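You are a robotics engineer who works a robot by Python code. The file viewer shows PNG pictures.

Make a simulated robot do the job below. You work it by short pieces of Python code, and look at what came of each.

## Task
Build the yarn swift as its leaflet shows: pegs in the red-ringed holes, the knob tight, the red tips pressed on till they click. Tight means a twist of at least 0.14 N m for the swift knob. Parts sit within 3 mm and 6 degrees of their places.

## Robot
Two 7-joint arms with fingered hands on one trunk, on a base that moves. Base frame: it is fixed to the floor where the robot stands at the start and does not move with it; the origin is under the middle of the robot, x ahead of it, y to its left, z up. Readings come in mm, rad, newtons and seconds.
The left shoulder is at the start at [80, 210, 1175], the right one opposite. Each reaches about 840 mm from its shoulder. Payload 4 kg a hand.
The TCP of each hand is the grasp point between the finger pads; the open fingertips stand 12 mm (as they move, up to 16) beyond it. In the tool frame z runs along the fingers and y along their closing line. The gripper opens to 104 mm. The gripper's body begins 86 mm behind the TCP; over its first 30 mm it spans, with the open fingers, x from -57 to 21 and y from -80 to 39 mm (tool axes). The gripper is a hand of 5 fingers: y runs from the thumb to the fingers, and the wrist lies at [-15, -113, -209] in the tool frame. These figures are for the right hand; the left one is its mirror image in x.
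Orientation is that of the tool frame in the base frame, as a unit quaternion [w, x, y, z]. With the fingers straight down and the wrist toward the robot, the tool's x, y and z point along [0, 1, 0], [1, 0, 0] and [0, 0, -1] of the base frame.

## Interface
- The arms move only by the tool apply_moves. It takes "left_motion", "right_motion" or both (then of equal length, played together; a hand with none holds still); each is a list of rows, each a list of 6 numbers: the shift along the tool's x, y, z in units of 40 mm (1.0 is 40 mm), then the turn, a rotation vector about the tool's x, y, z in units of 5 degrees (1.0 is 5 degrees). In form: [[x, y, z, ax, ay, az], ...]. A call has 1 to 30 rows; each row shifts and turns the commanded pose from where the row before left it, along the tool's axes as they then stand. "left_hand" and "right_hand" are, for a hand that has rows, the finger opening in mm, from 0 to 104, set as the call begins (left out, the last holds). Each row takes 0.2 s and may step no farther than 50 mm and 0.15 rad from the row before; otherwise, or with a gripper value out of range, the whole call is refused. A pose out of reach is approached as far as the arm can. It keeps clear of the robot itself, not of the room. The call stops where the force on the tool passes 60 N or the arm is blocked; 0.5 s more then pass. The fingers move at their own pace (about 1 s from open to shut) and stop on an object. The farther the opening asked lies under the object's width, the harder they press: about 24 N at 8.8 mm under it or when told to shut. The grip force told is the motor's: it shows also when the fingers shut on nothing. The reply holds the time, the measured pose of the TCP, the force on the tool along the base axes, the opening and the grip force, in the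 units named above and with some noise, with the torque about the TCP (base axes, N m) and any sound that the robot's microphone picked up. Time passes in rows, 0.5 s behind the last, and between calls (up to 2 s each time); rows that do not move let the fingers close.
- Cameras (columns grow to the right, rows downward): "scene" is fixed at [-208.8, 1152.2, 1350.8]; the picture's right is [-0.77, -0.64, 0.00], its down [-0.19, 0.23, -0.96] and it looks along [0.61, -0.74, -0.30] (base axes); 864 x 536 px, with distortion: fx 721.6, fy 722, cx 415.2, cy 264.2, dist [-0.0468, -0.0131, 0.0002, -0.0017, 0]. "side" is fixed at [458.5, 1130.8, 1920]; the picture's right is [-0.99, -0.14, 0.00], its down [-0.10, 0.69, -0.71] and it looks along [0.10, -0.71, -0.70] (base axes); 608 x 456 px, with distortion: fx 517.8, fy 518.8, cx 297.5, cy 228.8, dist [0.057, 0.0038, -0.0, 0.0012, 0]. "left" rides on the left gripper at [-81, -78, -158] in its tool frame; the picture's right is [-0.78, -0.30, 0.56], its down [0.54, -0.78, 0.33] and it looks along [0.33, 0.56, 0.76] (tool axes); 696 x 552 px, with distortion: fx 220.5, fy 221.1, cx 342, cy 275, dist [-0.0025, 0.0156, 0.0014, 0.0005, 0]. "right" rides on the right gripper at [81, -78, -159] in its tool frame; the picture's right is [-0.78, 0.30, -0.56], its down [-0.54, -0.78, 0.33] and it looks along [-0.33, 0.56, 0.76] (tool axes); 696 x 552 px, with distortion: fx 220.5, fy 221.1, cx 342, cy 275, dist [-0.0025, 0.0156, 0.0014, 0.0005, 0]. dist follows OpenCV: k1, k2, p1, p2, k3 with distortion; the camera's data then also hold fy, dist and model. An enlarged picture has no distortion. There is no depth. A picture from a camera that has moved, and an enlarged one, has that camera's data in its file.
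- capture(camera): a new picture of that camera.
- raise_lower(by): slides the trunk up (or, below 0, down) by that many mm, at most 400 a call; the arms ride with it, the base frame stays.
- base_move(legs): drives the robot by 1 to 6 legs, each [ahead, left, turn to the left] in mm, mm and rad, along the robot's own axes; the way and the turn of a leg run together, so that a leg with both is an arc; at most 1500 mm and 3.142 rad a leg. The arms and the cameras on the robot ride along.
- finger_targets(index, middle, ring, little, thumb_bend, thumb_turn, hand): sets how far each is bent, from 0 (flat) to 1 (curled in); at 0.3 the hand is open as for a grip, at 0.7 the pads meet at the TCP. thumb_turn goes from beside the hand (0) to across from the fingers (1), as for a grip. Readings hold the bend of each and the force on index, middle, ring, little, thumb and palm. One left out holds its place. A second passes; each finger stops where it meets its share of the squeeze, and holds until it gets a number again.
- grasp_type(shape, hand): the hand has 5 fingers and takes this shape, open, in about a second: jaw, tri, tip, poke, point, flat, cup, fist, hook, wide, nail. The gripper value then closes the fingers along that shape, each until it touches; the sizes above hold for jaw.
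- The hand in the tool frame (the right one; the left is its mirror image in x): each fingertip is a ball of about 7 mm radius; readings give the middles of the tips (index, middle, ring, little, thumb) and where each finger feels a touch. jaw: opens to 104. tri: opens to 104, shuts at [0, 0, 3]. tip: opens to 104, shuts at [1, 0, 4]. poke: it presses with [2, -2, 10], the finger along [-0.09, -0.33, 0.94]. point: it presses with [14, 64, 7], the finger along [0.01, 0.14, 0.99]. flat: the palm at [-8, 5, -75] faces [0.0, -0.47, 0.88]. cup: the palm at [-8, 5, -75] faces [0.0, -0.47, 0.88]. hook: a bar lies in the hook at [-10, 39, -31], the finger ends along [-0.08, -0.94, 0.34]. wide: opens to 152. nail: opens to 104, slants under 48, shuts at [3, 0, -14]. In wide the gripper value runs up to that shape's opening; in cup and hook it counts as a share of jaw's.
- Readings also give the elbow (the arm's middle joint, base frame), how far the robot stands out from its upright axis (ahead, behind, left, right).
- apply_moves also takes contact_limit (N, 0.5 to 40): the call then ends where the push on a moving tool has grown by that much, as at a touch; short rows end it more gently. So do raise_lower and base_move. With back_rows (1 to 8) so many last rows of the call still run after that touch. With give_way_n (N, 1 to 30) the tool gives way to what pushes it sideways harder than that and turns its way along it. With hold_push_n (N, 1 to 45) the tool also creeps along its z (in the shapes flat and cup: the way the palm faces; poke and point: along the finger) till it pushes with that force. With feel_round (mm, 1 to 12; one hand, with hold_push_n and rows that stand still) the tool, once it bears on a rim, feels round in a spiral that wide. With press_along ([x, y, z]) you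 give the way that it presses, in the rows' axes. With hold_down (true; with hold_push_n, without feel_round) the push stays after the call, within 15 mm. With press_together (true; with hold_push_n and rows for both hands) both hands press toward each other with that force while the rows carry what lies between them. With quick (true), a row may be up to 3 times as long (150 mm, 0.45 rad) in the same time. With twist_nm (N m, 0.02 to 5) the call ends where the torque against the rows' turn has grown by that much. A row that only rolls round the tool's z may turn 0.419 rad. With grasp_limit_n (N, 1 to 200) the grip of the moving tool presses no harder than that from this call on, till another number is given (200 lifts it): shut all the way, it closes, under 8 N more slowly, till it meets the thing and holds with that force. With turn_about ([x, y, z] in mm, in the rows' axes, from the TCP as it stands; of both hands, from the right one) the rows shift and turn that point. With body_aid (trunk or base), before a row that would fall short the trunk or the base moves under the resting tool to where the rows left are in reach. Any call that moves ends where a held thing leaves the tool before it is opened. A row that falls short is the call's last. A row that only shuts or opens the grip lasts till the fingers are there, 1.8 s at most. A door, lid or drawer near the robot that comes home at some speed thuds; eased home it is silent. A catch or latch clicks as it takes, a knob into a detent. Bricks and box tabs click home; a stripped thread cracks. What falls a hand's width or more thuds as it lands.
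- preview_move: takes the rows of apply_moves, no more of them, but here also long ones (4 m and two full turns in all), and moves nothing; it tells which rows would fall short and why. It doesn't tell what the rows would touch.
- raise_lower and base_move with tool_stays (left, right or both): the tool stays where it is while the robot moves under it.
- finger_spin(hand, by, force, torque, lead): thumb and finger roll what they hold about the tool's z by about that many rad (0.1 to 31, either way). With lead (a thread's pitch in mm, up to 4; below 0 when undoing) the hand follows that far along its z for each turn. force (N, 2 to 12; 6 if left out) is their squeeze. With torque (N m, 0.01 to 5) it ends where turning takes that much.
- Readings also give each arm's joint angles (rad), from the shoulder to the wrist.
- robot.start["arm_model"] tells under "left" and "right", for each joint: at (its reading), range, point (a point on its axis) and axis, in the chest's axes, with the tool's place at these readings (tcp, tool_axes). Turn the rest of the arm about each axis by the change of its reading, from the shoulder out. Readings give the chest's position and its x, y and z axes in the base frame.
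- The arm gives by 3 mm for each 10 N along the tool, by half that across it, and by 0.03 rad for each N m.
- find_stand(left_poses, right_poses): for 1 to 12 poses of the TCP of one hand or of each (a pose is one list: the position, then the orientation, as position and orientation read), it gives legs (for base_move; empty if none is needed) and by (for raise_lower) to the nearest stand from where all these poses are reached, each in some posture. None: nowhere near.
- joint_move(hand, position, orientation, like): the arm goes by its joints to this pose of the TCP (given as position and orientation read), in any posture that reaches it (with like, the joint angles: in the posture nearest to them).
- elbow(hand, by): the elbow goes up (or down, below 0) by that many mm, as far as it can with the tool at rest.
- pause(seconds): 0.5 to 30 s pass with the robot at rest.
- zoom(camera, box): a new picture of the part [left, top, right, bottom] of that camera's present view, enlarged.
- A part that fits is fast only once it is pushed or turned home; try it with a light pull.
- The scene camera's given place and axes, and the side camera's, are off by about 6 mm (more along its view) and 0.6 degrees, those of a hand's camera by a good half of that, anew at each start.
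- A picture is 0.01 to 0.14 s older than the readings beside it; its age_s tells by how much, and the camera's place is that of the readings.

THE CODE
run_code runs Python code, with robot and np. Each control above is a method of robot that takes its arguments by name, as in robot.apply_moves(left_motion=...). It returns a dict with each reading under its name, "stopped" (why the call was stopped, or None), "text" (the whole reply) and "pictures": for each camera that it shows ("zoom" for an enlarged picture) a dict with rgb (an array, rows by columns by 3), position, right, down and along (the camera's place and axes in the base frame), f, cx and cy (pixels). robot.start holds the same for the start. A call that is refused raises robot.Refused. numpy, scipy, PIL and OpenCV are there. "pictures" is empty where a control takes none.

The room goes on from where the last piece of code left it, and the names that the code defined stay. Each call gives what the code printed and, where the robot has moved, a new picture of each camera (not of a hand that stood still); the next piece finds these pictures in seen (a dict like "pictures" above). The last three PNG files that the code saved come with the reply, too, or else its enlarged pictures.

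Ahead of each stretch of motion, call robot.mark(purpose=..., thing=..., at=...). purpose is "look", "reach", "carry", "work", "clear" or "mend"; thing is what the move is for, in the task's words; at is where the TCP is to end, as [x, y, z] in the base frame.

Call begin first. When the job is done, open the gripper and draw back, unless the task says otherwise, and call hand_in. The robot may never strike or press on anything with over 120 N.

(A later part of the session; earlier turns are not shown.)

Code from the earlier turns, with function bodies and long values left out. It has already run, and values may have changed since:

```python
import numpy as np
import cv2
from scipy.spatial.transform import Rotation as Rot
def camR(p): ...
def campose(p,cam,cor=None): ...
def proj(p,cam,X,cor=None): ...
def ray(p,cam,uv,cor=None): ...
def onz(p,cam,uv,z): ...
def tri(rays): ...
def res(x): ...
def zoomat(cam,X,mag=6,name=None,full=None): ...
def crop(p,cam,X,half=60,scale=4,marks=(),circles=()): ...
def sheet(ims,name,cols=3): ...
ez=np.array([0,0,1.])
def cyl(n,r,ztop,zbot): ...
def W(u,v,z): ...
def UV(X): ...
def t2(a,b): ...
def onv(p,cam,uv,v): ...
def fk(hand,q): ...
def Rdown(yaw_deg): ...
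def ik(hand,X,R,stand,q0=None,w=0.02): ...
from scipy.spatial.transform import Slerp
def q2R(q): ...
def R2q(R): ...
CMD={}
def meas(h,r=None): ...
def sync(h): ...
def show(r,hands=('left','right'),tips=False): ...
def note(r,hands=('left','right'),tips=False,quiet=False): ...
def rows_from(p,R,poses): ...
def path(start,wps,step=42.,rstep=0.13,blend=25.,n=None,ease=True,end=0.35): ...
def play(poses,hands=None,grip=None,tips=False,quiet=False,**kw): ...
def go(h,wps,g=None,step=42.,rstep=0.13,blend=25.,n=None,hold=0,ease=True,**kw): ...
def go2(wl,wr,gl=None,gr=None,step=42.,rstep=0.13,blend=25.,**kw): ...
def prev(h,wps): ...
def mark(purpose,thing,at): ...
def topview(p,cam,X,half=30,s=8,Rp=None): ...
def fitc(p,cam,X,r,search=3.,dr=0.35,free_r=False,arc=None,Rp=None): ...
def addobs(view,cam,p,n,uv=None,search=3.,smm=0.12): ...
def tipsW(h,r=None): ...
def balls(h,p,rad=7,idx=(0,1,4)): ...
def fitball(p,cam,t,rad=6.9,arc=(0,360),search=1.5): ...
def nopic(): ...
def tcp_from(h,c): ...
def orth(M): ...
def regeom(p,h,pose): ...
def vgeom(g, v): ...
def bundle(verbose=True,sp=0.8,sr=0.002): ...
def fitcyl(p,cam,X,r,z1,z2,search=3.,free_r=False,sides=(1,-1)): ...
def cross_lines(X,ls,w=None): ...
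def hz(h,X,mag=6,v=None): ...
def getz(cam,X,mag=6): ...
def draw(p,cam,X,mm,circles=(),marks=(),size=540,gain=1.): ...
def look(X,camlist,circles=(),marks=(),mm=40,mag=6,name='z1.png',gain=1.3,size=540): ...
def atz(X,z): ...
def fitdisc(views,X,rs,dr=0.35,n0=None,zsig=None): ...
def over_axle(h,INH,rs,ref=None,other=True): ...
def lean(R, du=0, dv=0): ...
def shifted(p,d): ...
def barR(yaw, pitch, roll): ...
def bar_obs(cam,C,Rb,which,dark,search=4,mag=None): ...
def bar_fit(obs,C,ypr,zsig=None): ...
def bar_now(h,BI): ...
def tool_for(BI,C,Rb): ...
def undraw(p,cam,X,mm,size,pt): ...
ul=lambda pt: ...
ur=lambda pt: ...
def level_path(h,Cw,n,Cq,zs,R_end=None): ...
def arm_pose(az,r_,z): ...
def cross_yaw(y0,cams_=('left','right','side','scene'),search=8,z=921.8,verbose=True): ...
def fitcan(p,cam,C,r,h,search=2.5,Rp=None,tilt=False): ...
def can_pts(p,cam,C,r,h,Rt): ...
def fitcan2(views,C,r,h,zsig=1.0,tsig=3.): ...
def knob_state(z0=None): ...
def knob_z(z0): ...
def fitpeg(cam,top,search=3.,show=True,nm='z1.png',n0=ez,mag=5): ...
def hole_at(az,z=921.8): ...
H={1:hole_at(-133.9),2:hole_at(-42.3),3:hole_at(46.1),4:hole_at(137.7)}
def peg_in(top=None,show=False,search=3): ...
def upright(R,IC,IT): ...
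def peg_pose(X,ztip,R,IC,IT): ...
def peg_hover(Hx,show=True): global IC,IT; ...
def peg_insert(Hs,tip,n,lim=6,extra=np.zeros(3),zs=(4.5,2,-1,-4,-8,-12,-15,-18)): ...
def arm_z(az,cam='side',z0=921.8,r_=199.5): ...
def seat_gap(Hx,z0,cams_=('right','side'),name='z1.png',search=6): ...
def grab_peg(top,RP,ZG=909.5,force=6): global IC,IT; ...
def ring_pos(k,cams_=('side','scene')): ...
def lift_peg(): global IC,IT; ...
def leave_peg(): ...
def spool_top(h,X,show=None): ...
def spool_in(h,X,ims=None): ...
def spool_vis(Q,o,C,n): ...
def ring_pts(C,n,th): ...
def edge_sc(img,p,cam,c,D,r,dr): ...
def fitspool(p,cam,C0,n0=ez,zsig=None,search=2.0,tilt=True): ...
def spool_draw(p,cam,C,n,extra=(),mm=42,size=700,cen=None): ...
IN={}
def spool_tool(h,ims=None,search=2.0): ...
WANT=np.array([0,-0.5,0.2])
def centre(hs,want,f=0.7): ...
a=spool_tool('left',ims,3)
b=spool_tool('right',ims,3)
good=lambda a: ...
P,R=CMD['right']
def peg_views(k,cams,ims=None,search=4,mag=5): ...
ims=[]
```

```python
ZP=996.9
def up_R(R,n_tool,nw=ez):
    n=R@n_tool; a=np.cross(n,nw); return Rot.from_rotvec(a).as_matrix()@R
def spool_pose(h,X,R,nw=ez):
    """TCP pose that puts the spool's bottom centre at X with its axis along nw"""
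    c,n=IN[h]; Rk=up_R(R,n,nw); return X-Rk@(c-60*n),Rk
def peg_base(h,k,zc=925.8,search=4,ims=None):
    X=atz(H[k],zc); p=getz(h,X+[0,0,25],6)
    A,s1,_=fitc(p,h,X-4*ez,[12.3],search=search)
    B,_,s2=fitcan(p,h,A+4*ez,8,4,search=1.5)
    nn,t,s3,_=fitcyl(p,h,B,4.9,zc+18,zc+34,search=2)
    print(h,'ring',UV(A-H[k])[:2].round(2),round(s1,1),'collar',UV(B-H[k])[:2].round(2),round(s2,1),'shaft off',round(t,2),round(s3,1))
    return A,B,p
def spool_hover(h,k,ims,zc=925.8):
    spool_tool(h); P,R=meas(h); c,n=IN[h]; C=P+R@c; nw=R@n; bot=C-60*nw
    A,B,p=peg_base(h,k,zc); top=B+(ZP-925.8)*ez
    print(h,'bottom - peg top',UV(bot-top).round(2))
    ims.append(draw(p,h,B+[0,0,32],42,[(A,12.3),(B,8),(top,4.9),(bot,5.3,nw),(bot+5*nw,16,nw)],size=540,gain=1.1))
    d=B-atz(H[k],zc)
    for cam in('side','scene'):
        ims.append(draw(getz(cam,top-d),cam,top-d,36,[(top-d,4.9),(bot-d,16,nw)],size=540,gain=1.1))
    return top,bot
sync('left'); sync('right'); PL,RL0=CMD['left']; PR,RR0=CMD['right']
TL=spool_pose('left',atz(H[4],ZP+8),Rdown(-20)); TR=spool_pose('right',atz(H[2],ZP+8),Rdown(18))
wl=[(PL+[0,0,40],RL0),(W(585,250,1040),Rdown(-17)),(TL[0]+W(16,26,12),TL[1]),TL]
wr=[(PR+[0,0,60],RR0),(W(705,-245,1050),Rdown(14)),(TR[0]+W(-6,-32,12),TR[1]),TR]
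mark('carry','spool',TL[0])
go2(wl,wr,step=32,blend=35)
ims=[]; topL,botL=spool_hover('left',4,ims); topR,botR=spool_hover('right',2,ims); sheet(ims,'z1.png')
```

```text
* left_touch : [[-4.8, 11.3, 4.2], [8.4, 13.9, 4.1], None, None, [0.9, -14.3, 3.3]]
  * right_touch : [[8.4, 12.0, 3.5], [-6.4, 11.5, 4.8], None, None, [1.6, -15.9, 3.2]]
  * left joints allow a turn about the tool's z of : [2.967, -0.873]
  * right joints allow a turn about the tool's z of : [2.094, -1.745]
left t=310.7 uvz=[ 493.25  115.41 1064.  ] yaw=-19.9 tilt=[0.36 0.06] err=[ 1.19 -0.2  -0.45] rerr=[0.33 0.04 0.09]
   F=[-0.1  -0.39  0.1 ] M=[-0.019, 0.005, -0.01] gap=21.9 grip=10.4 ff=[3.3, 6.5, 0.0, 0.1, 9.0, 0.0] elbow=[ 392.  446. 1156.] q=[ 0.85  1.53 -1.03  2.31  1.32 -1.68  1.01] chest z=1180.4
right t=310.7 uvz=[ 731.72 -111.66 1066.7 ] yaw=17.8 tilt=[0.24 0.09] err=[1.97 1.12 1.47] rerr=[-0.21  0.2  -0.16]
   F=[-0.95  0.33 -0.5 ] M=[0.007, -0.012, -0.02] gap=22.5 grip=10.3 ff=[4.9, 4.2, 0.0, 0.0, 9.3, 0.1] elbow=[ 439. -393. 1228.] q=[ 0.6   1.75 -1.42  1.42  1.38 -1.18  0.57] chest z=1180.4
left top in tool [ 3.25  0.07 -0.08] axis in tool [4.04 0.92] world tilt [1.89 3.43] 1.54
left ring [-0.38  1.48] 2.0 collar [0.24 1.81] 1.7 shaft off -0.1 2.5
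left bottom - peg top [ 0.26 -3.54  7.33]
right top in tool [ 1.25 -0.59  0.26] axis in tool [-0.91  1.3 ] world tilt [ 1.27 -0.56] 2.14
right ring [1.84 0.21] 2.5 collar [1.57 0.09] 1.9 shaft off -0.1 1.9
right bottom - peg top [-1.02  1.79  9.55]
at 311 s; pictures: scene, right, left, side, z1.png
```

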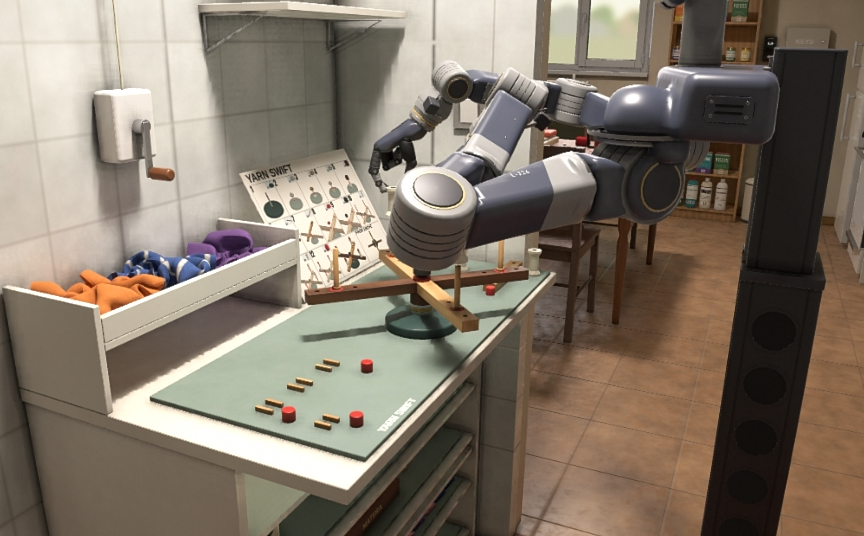

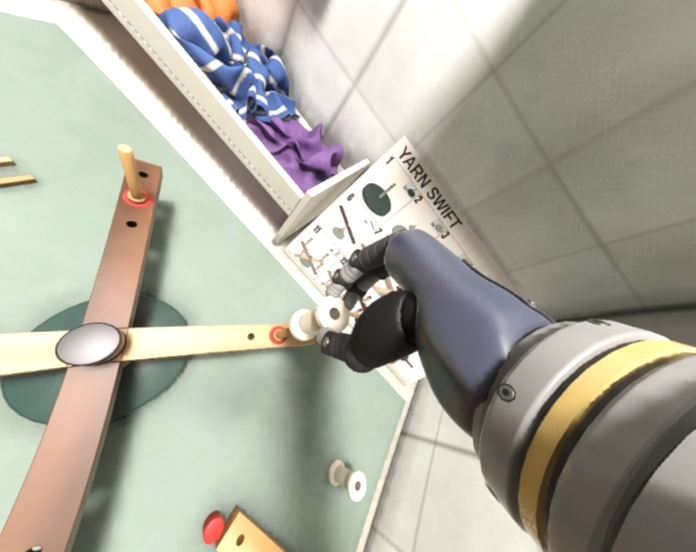

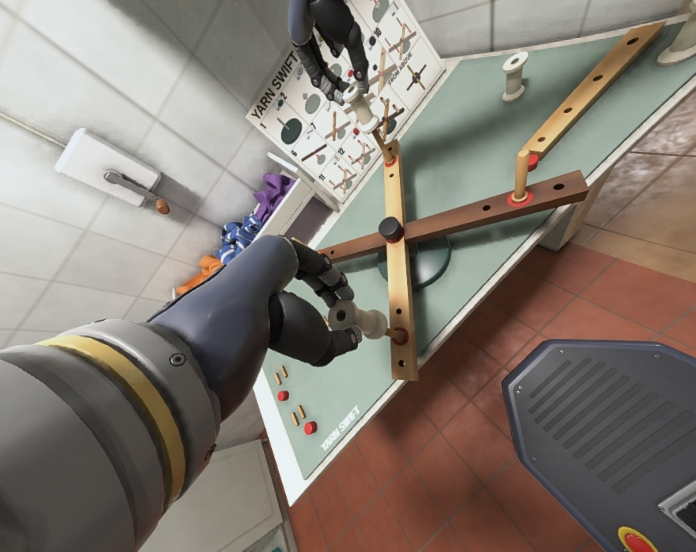

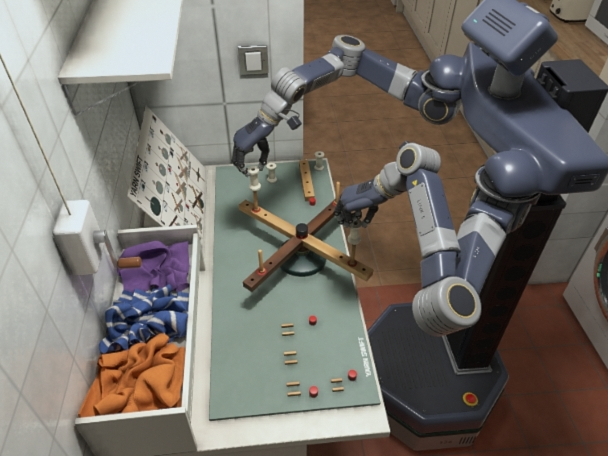

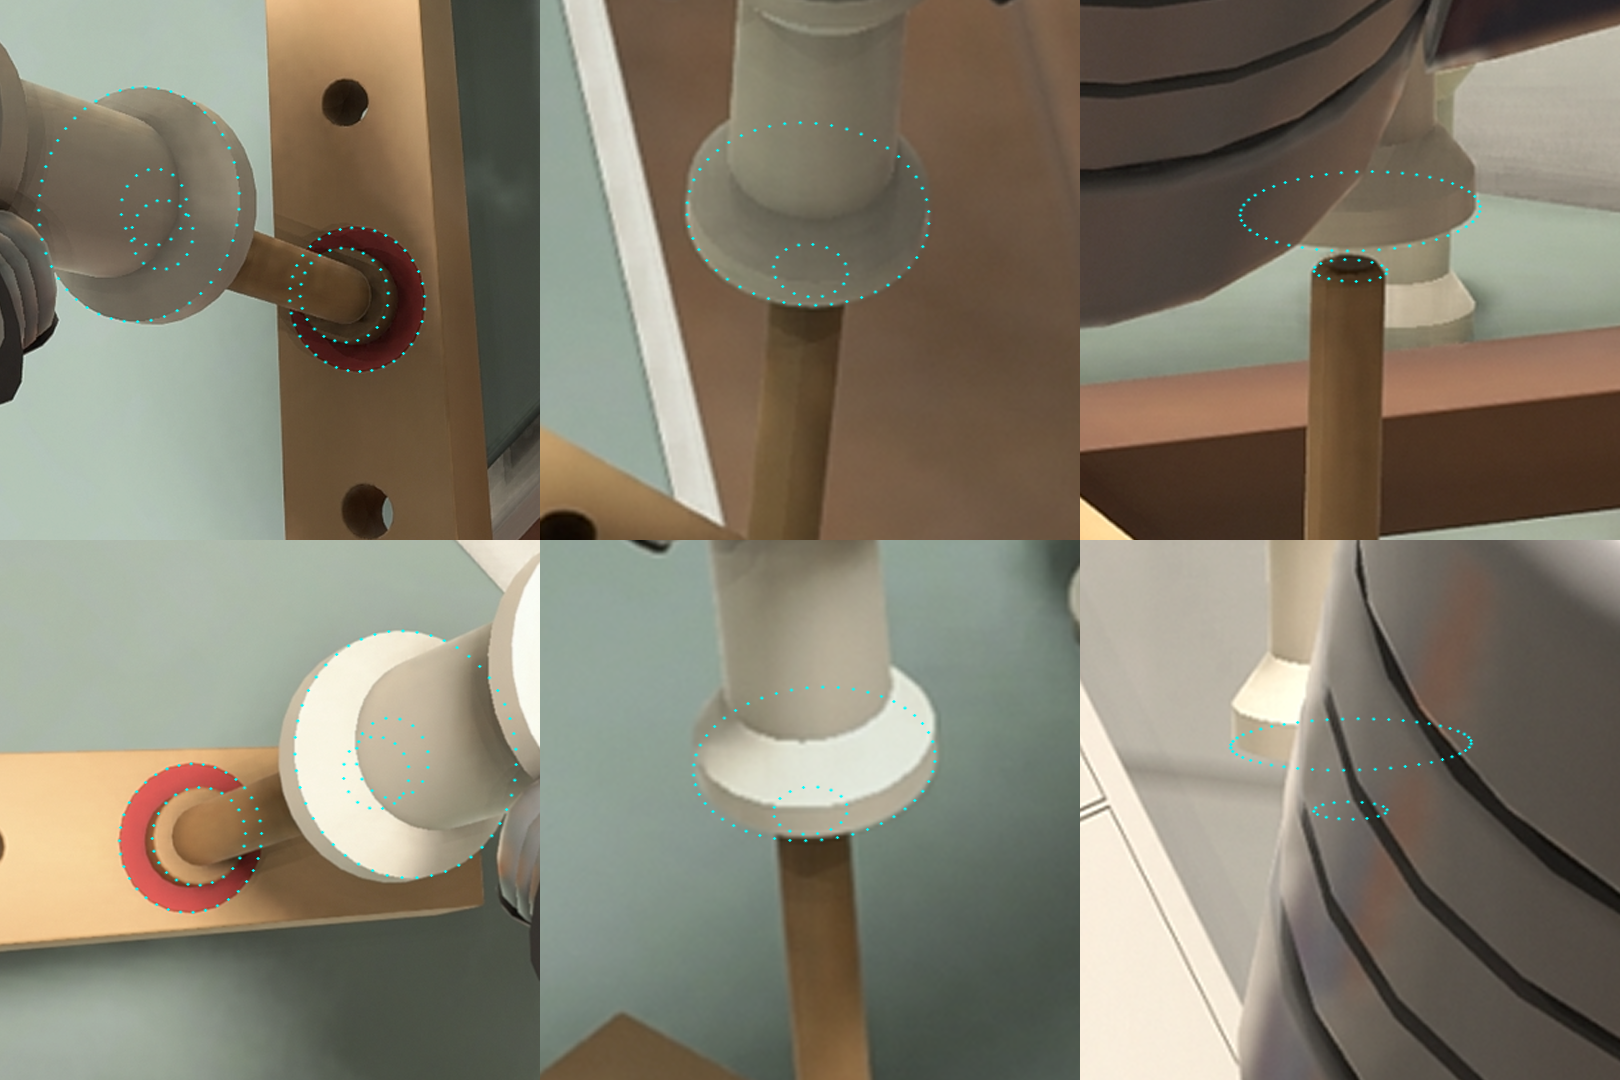

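```python
def spool_align(h,top,bot,steps=((0.4,0.5),(0.85,0.85),(1,0.9)),gap=3.):
    sync(h); P,R=CMD[h]; c,n=IN[h]; Rf=up_R(R,n); sl=Slerp([0,1],Rot.from_matrix([R,Rf])); out=[]
    for fz,f in steps:
        Rk=sl(min(1,f/0.9)).as_matrix(); X=bot+(top-bot)*f; X[2]=bot[2]+(top[2]+gap-bot[2])*fz
        out.append((X-Rk@(c-60*n),Rk))
    return out
play({'left':spool_align('left',topL,botL),'right':spool_align('right',topR,botR)},tips=True)
ims=[]; topL,botL=spool_hover('left',4,ims); topR,botR=spool_hover('right',2,ims); sheet(ims,'z1.png')
```

```text
* left_touch : [[-6.2, 11.3, 4.5], [8.4, 14.0, 3.1], None, None, [1.8, -15.3, 2.9]]
  * right_touch : [[8.3, 13.5, 4.0], [-5.9, 11.5, 3.6], None, None, [1.9, -15.9, 3.6]]
  * left joints allow a turn about the tool's z of : [2.967, -0.698]
  * right joints allow a turn about the tool's z of : [2.094, -1.745]
left t=311.7 uvz=[ 490.89  115.47 1060.  ] yaw=-19.8 tilt=[2.16 3.24] err=[-0.15  0.45  0.41] rerr=[-0.25  0.08  0.17]
   F=[0.24 0.56 0.4 ] M=[-0.032, -0.003, 0.07] gap=21.0 grip=9.8 ff=[2.7, 6.8, 0.0, 0.1, 8.9, 0.1] elbow=[ 399.  437. 1171.] q=[ 0.82  1.57 -1.06  2.33  1.29 -1.71  1.05] chest z=1180.4
   tips [[-9.5, 15.6, 3.8], [9.1, 19.3, 3.7], [24.5, -3.3, -65.4], [36.3, -4.6, -70.0], [1.0, -20.4, 3.1]] bend [0.64, 0.61, 1.0, 1.0, 0.61, 1.0]
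right t=311.7 uvz=[ 730.18 -112.93 1059.7 ] yaw=17.7 tilt=[ 1.39 -0.36] err=[-1.13 -0.25 -0.49] rerr=[ 0.12  0.12 -0.16]
   F=[-0.46  0.63 -1.  ] M=[0.005, 0.019, -0.04] gap=22.5 grip=10.0 ff=[5.0, 4.3, 0.0, 0.1, 9.3, 0.1] elbow=[ 438. -397. 1227.] q=[ 0.61  1.74 -1.44  1.45  1.35 -1.16  0.59] chest z=1180.4
   tips [[9.0, 17.3, 3.8], [-9.0, 14.5, 3.8], [-24.9, -3.7, -65.9], [-36.7, -6.0, -70.9], [0.8, -21.1, 3.0]] bend [0.62, 0.63, 1.0, 1.0, 0.59, 1.0]
left top in tool [ 3.51 -0.36  0.1 ] axis in tool [3.05 0.36] world tilt [-0.79 -0.49] 1.59
left ring [-0.07  0.35] 2.0 collar [0.52 0.66] 1.8 shaft off 0.0 2.9
left bottom - peg top [0.1  2.17 3.23]
right top in tool [ 1.23 -0.61  0.26] axis in tool [-0.94  1.28] world tilt [ 0.11 -0.15] 2.19
right ring [1.18 0.31] 2.6 collar [0.92 0.17] 2.1 shaft off -0.1 1.9
right bottom - peg top [-0.71 -0.02  2.51]
at 312 s; pictures: scene, right, left, side, z1.png
```

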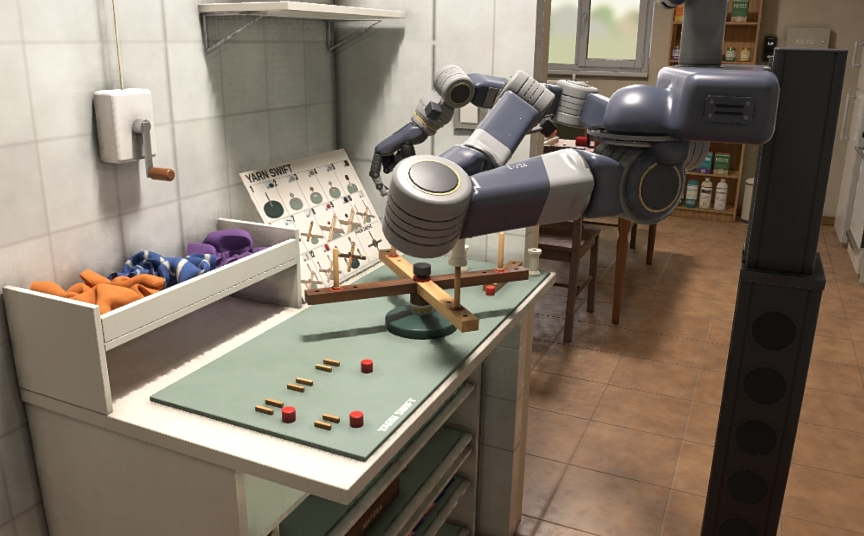

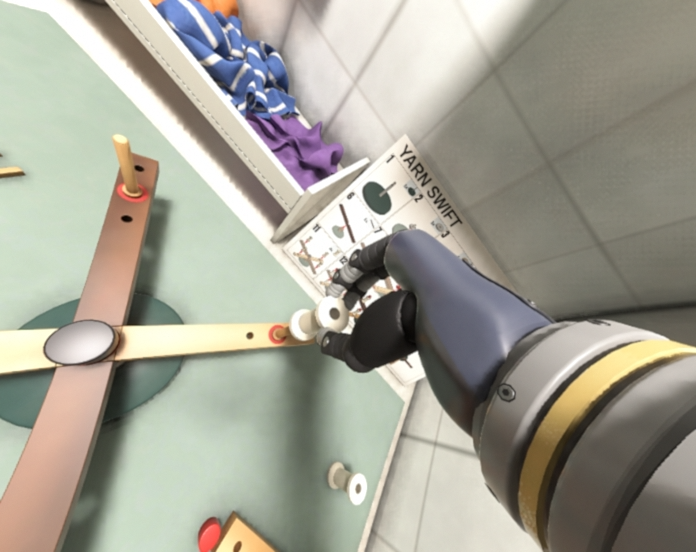

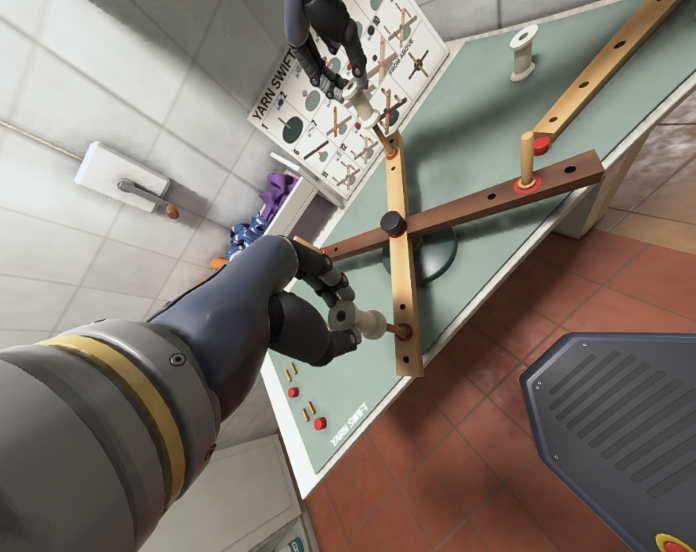

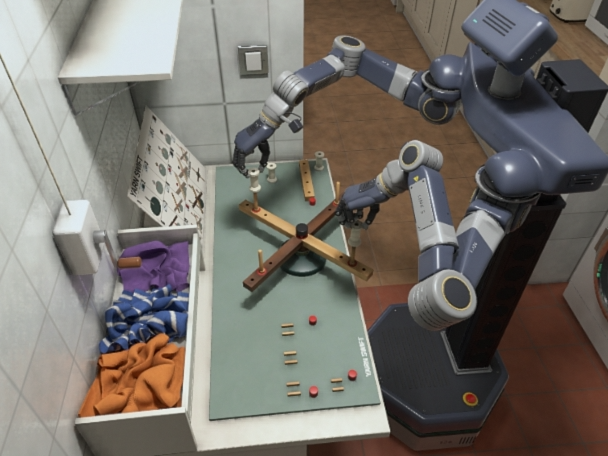

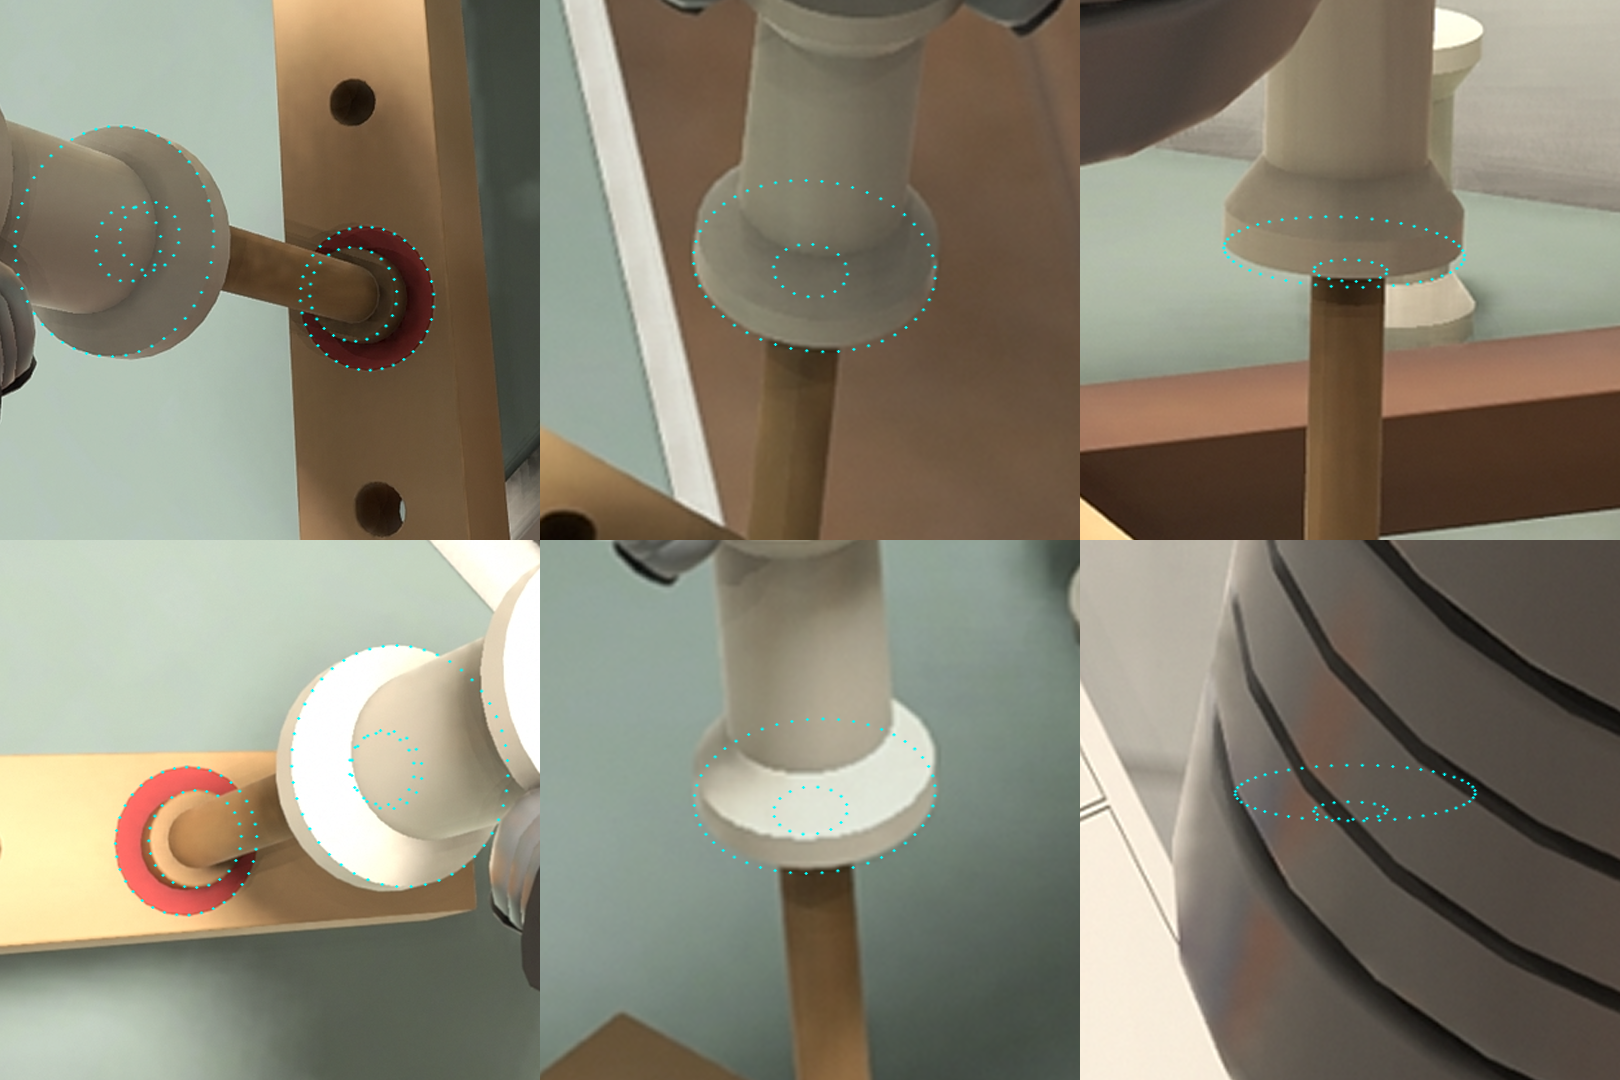

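```python
def spool_down(h,top,bot,gaps,f=0.9,nw=ez):
    sync(h); P,R=CMD[h]; X0=bot+(top-bot)*f; out=[]
    for g in gaps:
        X=atz(X0,top[2])+nw*g; out.append(spool_pose(h,X,R,nw))
    return out
gaps=(2.2,1.2,-0.5,-3,-6,-10)
pl=spool_down('left',topL,botL,gaps,0.85); pr=spool_down('right',topR,botR,gaps,0.9)
mark('work','spool',pl[-1][0]-[0,0,61])
r=play({'left':pl,'right':pr},contact_limit=2.5,tips=True); print(r['stopped'])
ims=[]; topL,botL=spool_hover('left',4,ims); topR,botR=spool_hover('right',2,ims); sheet(ims,'z1.png')
```

```text
* left_touch : [[-5.8, 11.6, 4.3], [8.0, 14.3, 3.7], None, None, [1.2, -15.7, 3.4]]
  * right_touch : [[8.6, 12.1, 4.3], [-5.9, 11.0, 4.3], None, None, [0.8, -17.1, 3.0]]
  * left joints allow a turn about the tool's z of : [3.142, -0.873]
  * right joints allow a turn about the tool's z of : [2.094, -1.745]
left t=313.5 uvz=[ 490.44  113.21 1048.3 ] yaw=-20.0 tilt=[1.37 2.55] err=[-1.19 -0.93  1.48] rerr=[-0.19  0.01 -0.24]
   F=[-0.19 -0.36 -0.1 ] M=[-0.014, -0.017, 0.02] gap=21.1 grip=10.7 ff=[2.7, 7.1, 0.0, 0.0, 9.1, 0.1] elbow=[ 399.  442. 1158.] q=[ 0.82  1.53 -1.1   2.34  1.25 -1.69  1.04] chest z=1180.4
   tips [[-8.9, 15.4, 4.1], [9.1, 19.3, 3.7], [24.5, -3.3, -65.4], [36.3, -4.6, -70.0], [0.0, -20.3, 3.5]] bend [0.64, 0.61, 1.0, 1.0, 0.61, 1.0]
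right t=313.5 uvz=[ 730.28 -112.95 1046.  ] yaw=17.7 tilt=[ 1.57 -0.84] err=[-0.43 -0.2  -1.2 ] rerr=[-0.33 -0.07 -0.01]
   F=[-0.41  0.41 -0.2 ] M=[-0.041, -0.0, -0.01] gap=21.7 grip=10.5 ff=[4.5, 4.9, 0.0, 0.0, 8.9, 0.0] elbow=[ 441. -397. 1218.] q=[ 0.61  1.71 -1.46  1.46  1.31 -1.14  0.6 ] chest z=1180.4
   tips [[9.0, 17.3, 3.8], [-9.0, 14.5, 3.8], [-24.9, -3.7, -65.9], [-36.7, -6.0, -70.9], [0.2, -22.0, 2.7]] bend [0.62, 0.64, 1.0, 1.0, 0.59, 1.0]
None
left top in tool [ 3.42 -0.28 -0.06] axis in tool [3.04 0.45] world tilt [0.1  0.16] 1.53
left ring [-0.64  0.46] 1.9 collar [-0.02  0.79] 1.8 shaft off -0.1 2.1
left bottom - peg top [-0.68 -1.01 -8.37]
right top in tool [ 0.9  -0.98  0.54] axis in tool [-0.59  0.47] world tilt [-0.94  0.42] 2.17
right ring [0.87 0.61] 2.5 collar [ 2.19 -0.41] 2.0 shaft off -0.45 0.8
right bottom - peg top [ -1.03  -0.49 -11.47]
at 314 s; pictures: scene, right, left, side, z1.png
```

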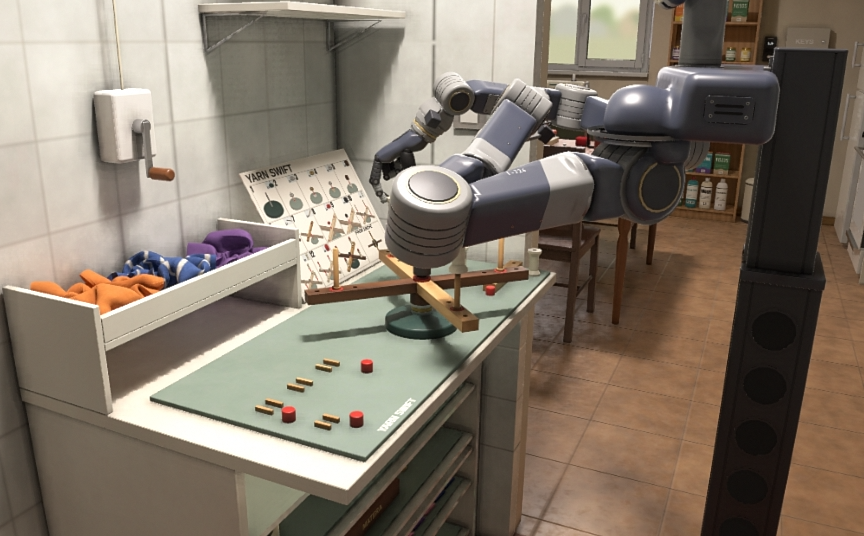

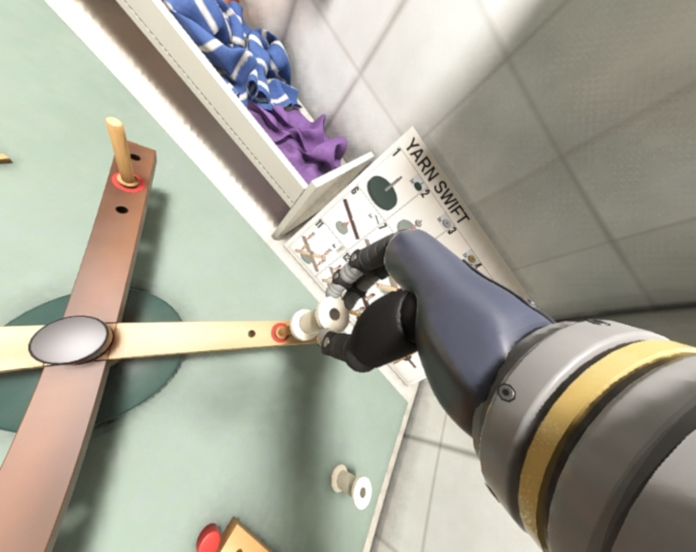

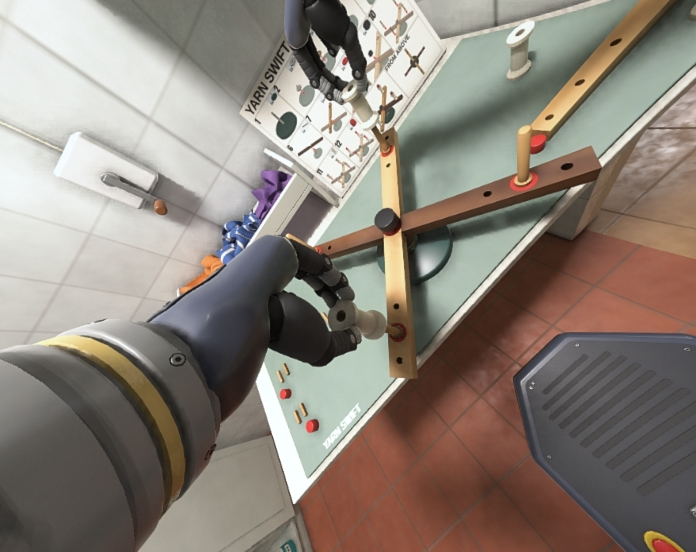

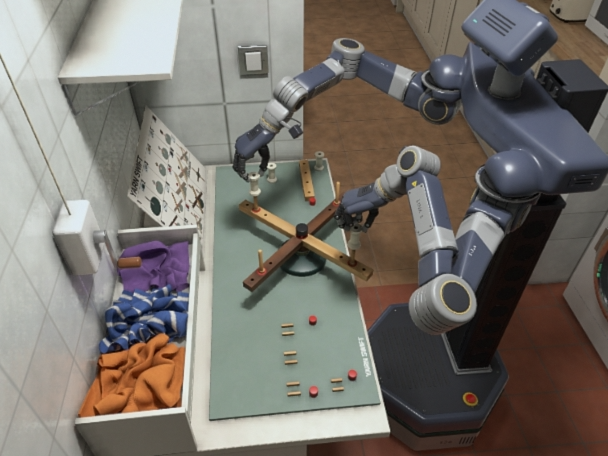

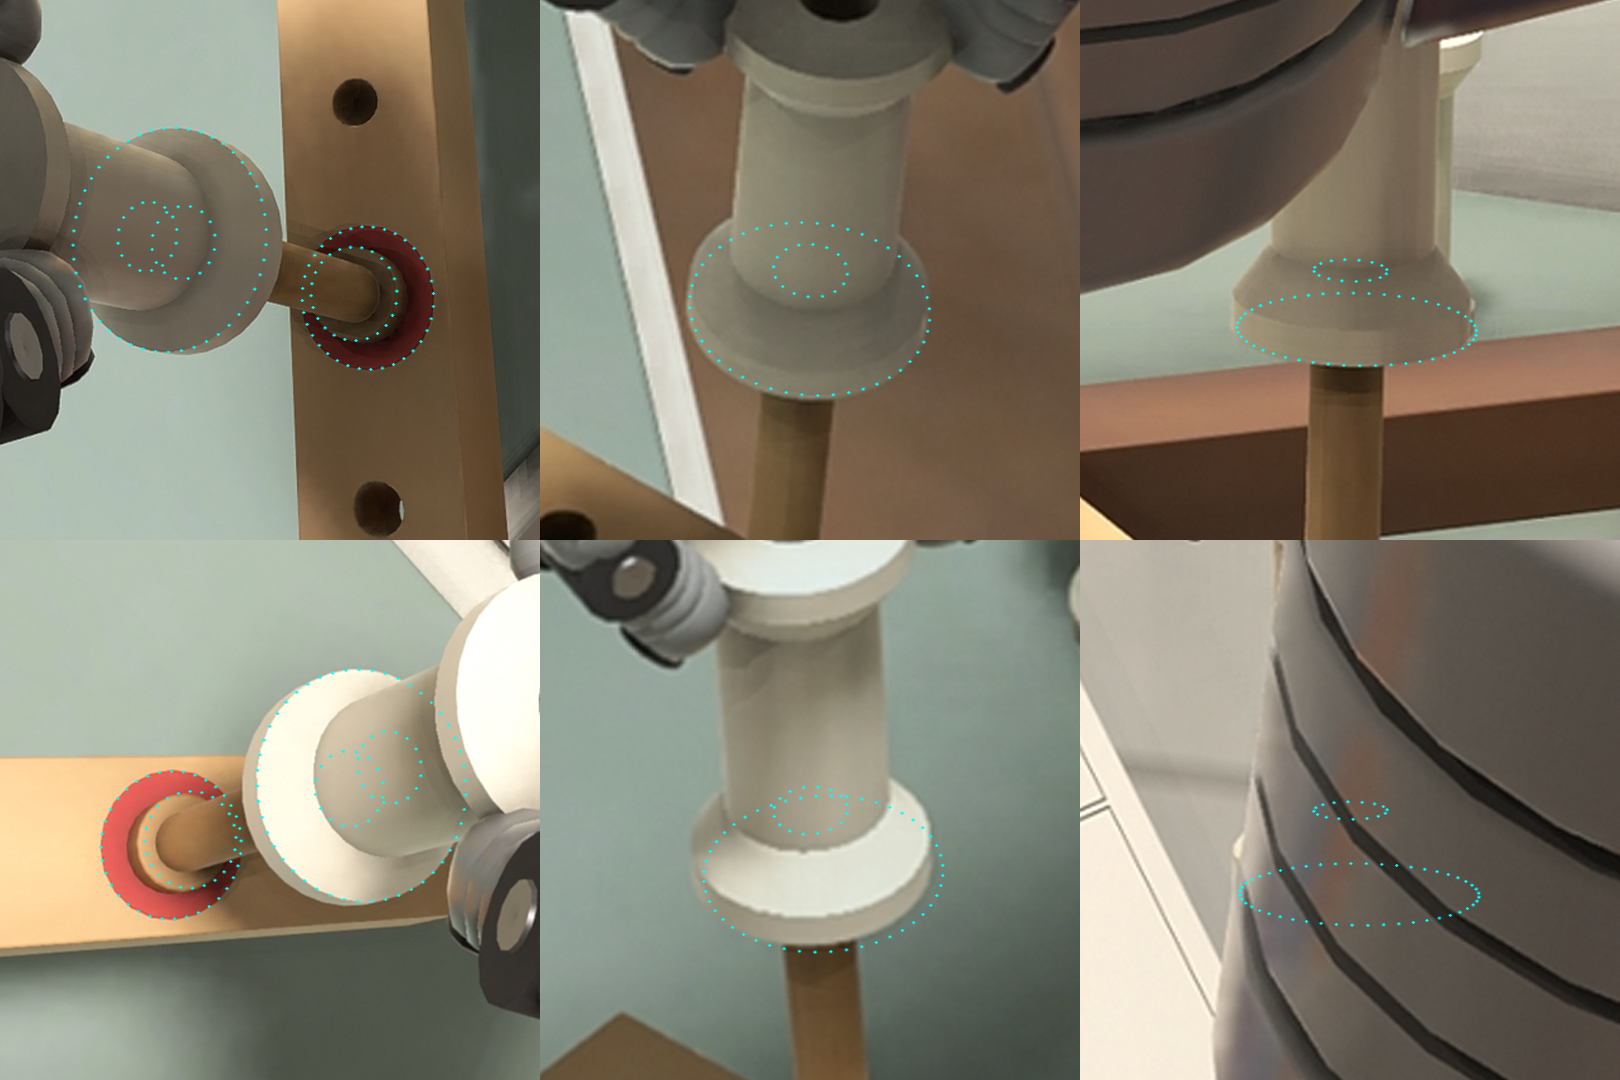

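```python
topL=atz(H[4]+W(-0.3,0.6,0),ZP); topR=atz(H[2]+W(0.8,0.4,0),ZP)
def spool_slide(h,top,bot,zs):
    sync(h); P,R=CMD[h]; c,n=IN[h]; Rf=up_R(R,n); sl=Slerp([0,1],Rot.from_matrix([R,Rf])); out=[]
    for i,z in enumerate(zs):
        f=min(1,(i+1)/3); Rk=sl(f).as_matrix(); X=atz(bot+(top-bot)*f,z); out.append((X-Rk@(c-60*n),Rk))
    return out
zs=(981,974,966,958,950,942,935,930,927.5,926.2)
r=play({'left':spool_slide('left',topL,botL,zs),'right':spool_slide('right',topR,botR,zs)},contact_limit=3,tips=True); print(r['stopped'])
ims=[]
for h,k in(('left',4),('right',2)):
    spool_tool(h,ims); P,R=meas(h); print('top z',round((P+R@IN[h][0])[2],1))
for k in(4,2):
    for cam in('side','scene'):
        X=atz(H[k],960); ims.append(draw(getz(cam,X,5),cam,X,55,[(atz(H[k],925.8),16),(atz(H[k],985.8),16),(atz(H[k],996.2),4.9)],size=700,gain=1.1))
sheet([cv2.resize(i,(560,560)) for i in ims],'z1.png')
```

```text
* left_touch : [[-6.0, 11.9, 4.2], [7.7, 13.9, 4.0], None, None, [1.0, -15.1, 2.3]]
  * right_touch : [[7.9, 12.7, 3.8], [-5.9, 11.1, 3.8], None, None, [0.9, -16.3, 3.2]]
  * left joints allow a turn about the tool's z of : [4.014, -1.745]
  * right joints allow a turn about the tool's z of : [2.269, -1.745]
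left t=316.5 uvz=[490.66 114.5  986.1 ] yaw=-19.8 tilt=[1.46 2.61] err=[-0.08  0.62  0.14] rerr=[-0.11 -0.01  0.25]
   F=[-0.33 -0.95 -0.5 ] M=[0.017, 0.027, -0.01] gap=21.4 grip=10.2 ff=[2.2, 6.5, 0.0, 0.1, 8.6, 0.1] elbow=[ 379.  446. 1120.] q=[ 0.88  1.4  -1.38  2.39  0.98 -1.57  1.05] chest z=1175.3
   tips [[-8.9, 15.4, 4.1], [9.2, 17.8, 4.0], [24.5, -3.3, -65.4], [36.3, -4.6, -70.0], [0.0, -20.3, 3.5]] bend [0.63, 0.61, 1.0, 1.0, 0.61, 1.0]
right t=316.5 uvz=[ 732.02 -111.73  987.7 ] yaw=17.6 tilt=[ 0.66 -0.46] err=[1.1  0.37 0.95] rerr=[-0.04 -0.03 -0.1 ]
   F=[ 0.1   0.39 -0.2 ] M=[0.003, -0.032, 0.01] gap=21.8 grip=9.9 ff=[5.3, 4.7, 0.0, 0.0, 9.7, 0.1] elbow=[ 443. -398. 1187.] q=[ 0.61  1.62 -1.54  1.47  1.23 -1.06  0.64] chest z=1175.3
   tips [[9.0, 17.3, 3.8], [-9.0, 14.5, 3.8], [-24.9, -3.7, -65.9], [-36.7, -6.0, -70.9], [0.2, -22.0, 2.7]] bend [0.62, 0.64, 1.0, 1.0, 0.59, 1.0]
None
left top in tool [ 2.04 -1.77 -2.62] axis in tool [4.39 1.07] world tilt [1.03 1.17] 1.24
top z 988.8
right top in tool [ 1.04 -0.71  0.85] axis in tool [-0.43  0.67] world tilt [0.11 0.26] 2.03
top z 986.8
at 317 s; pictures: scene, right, left, side, z1.png
```

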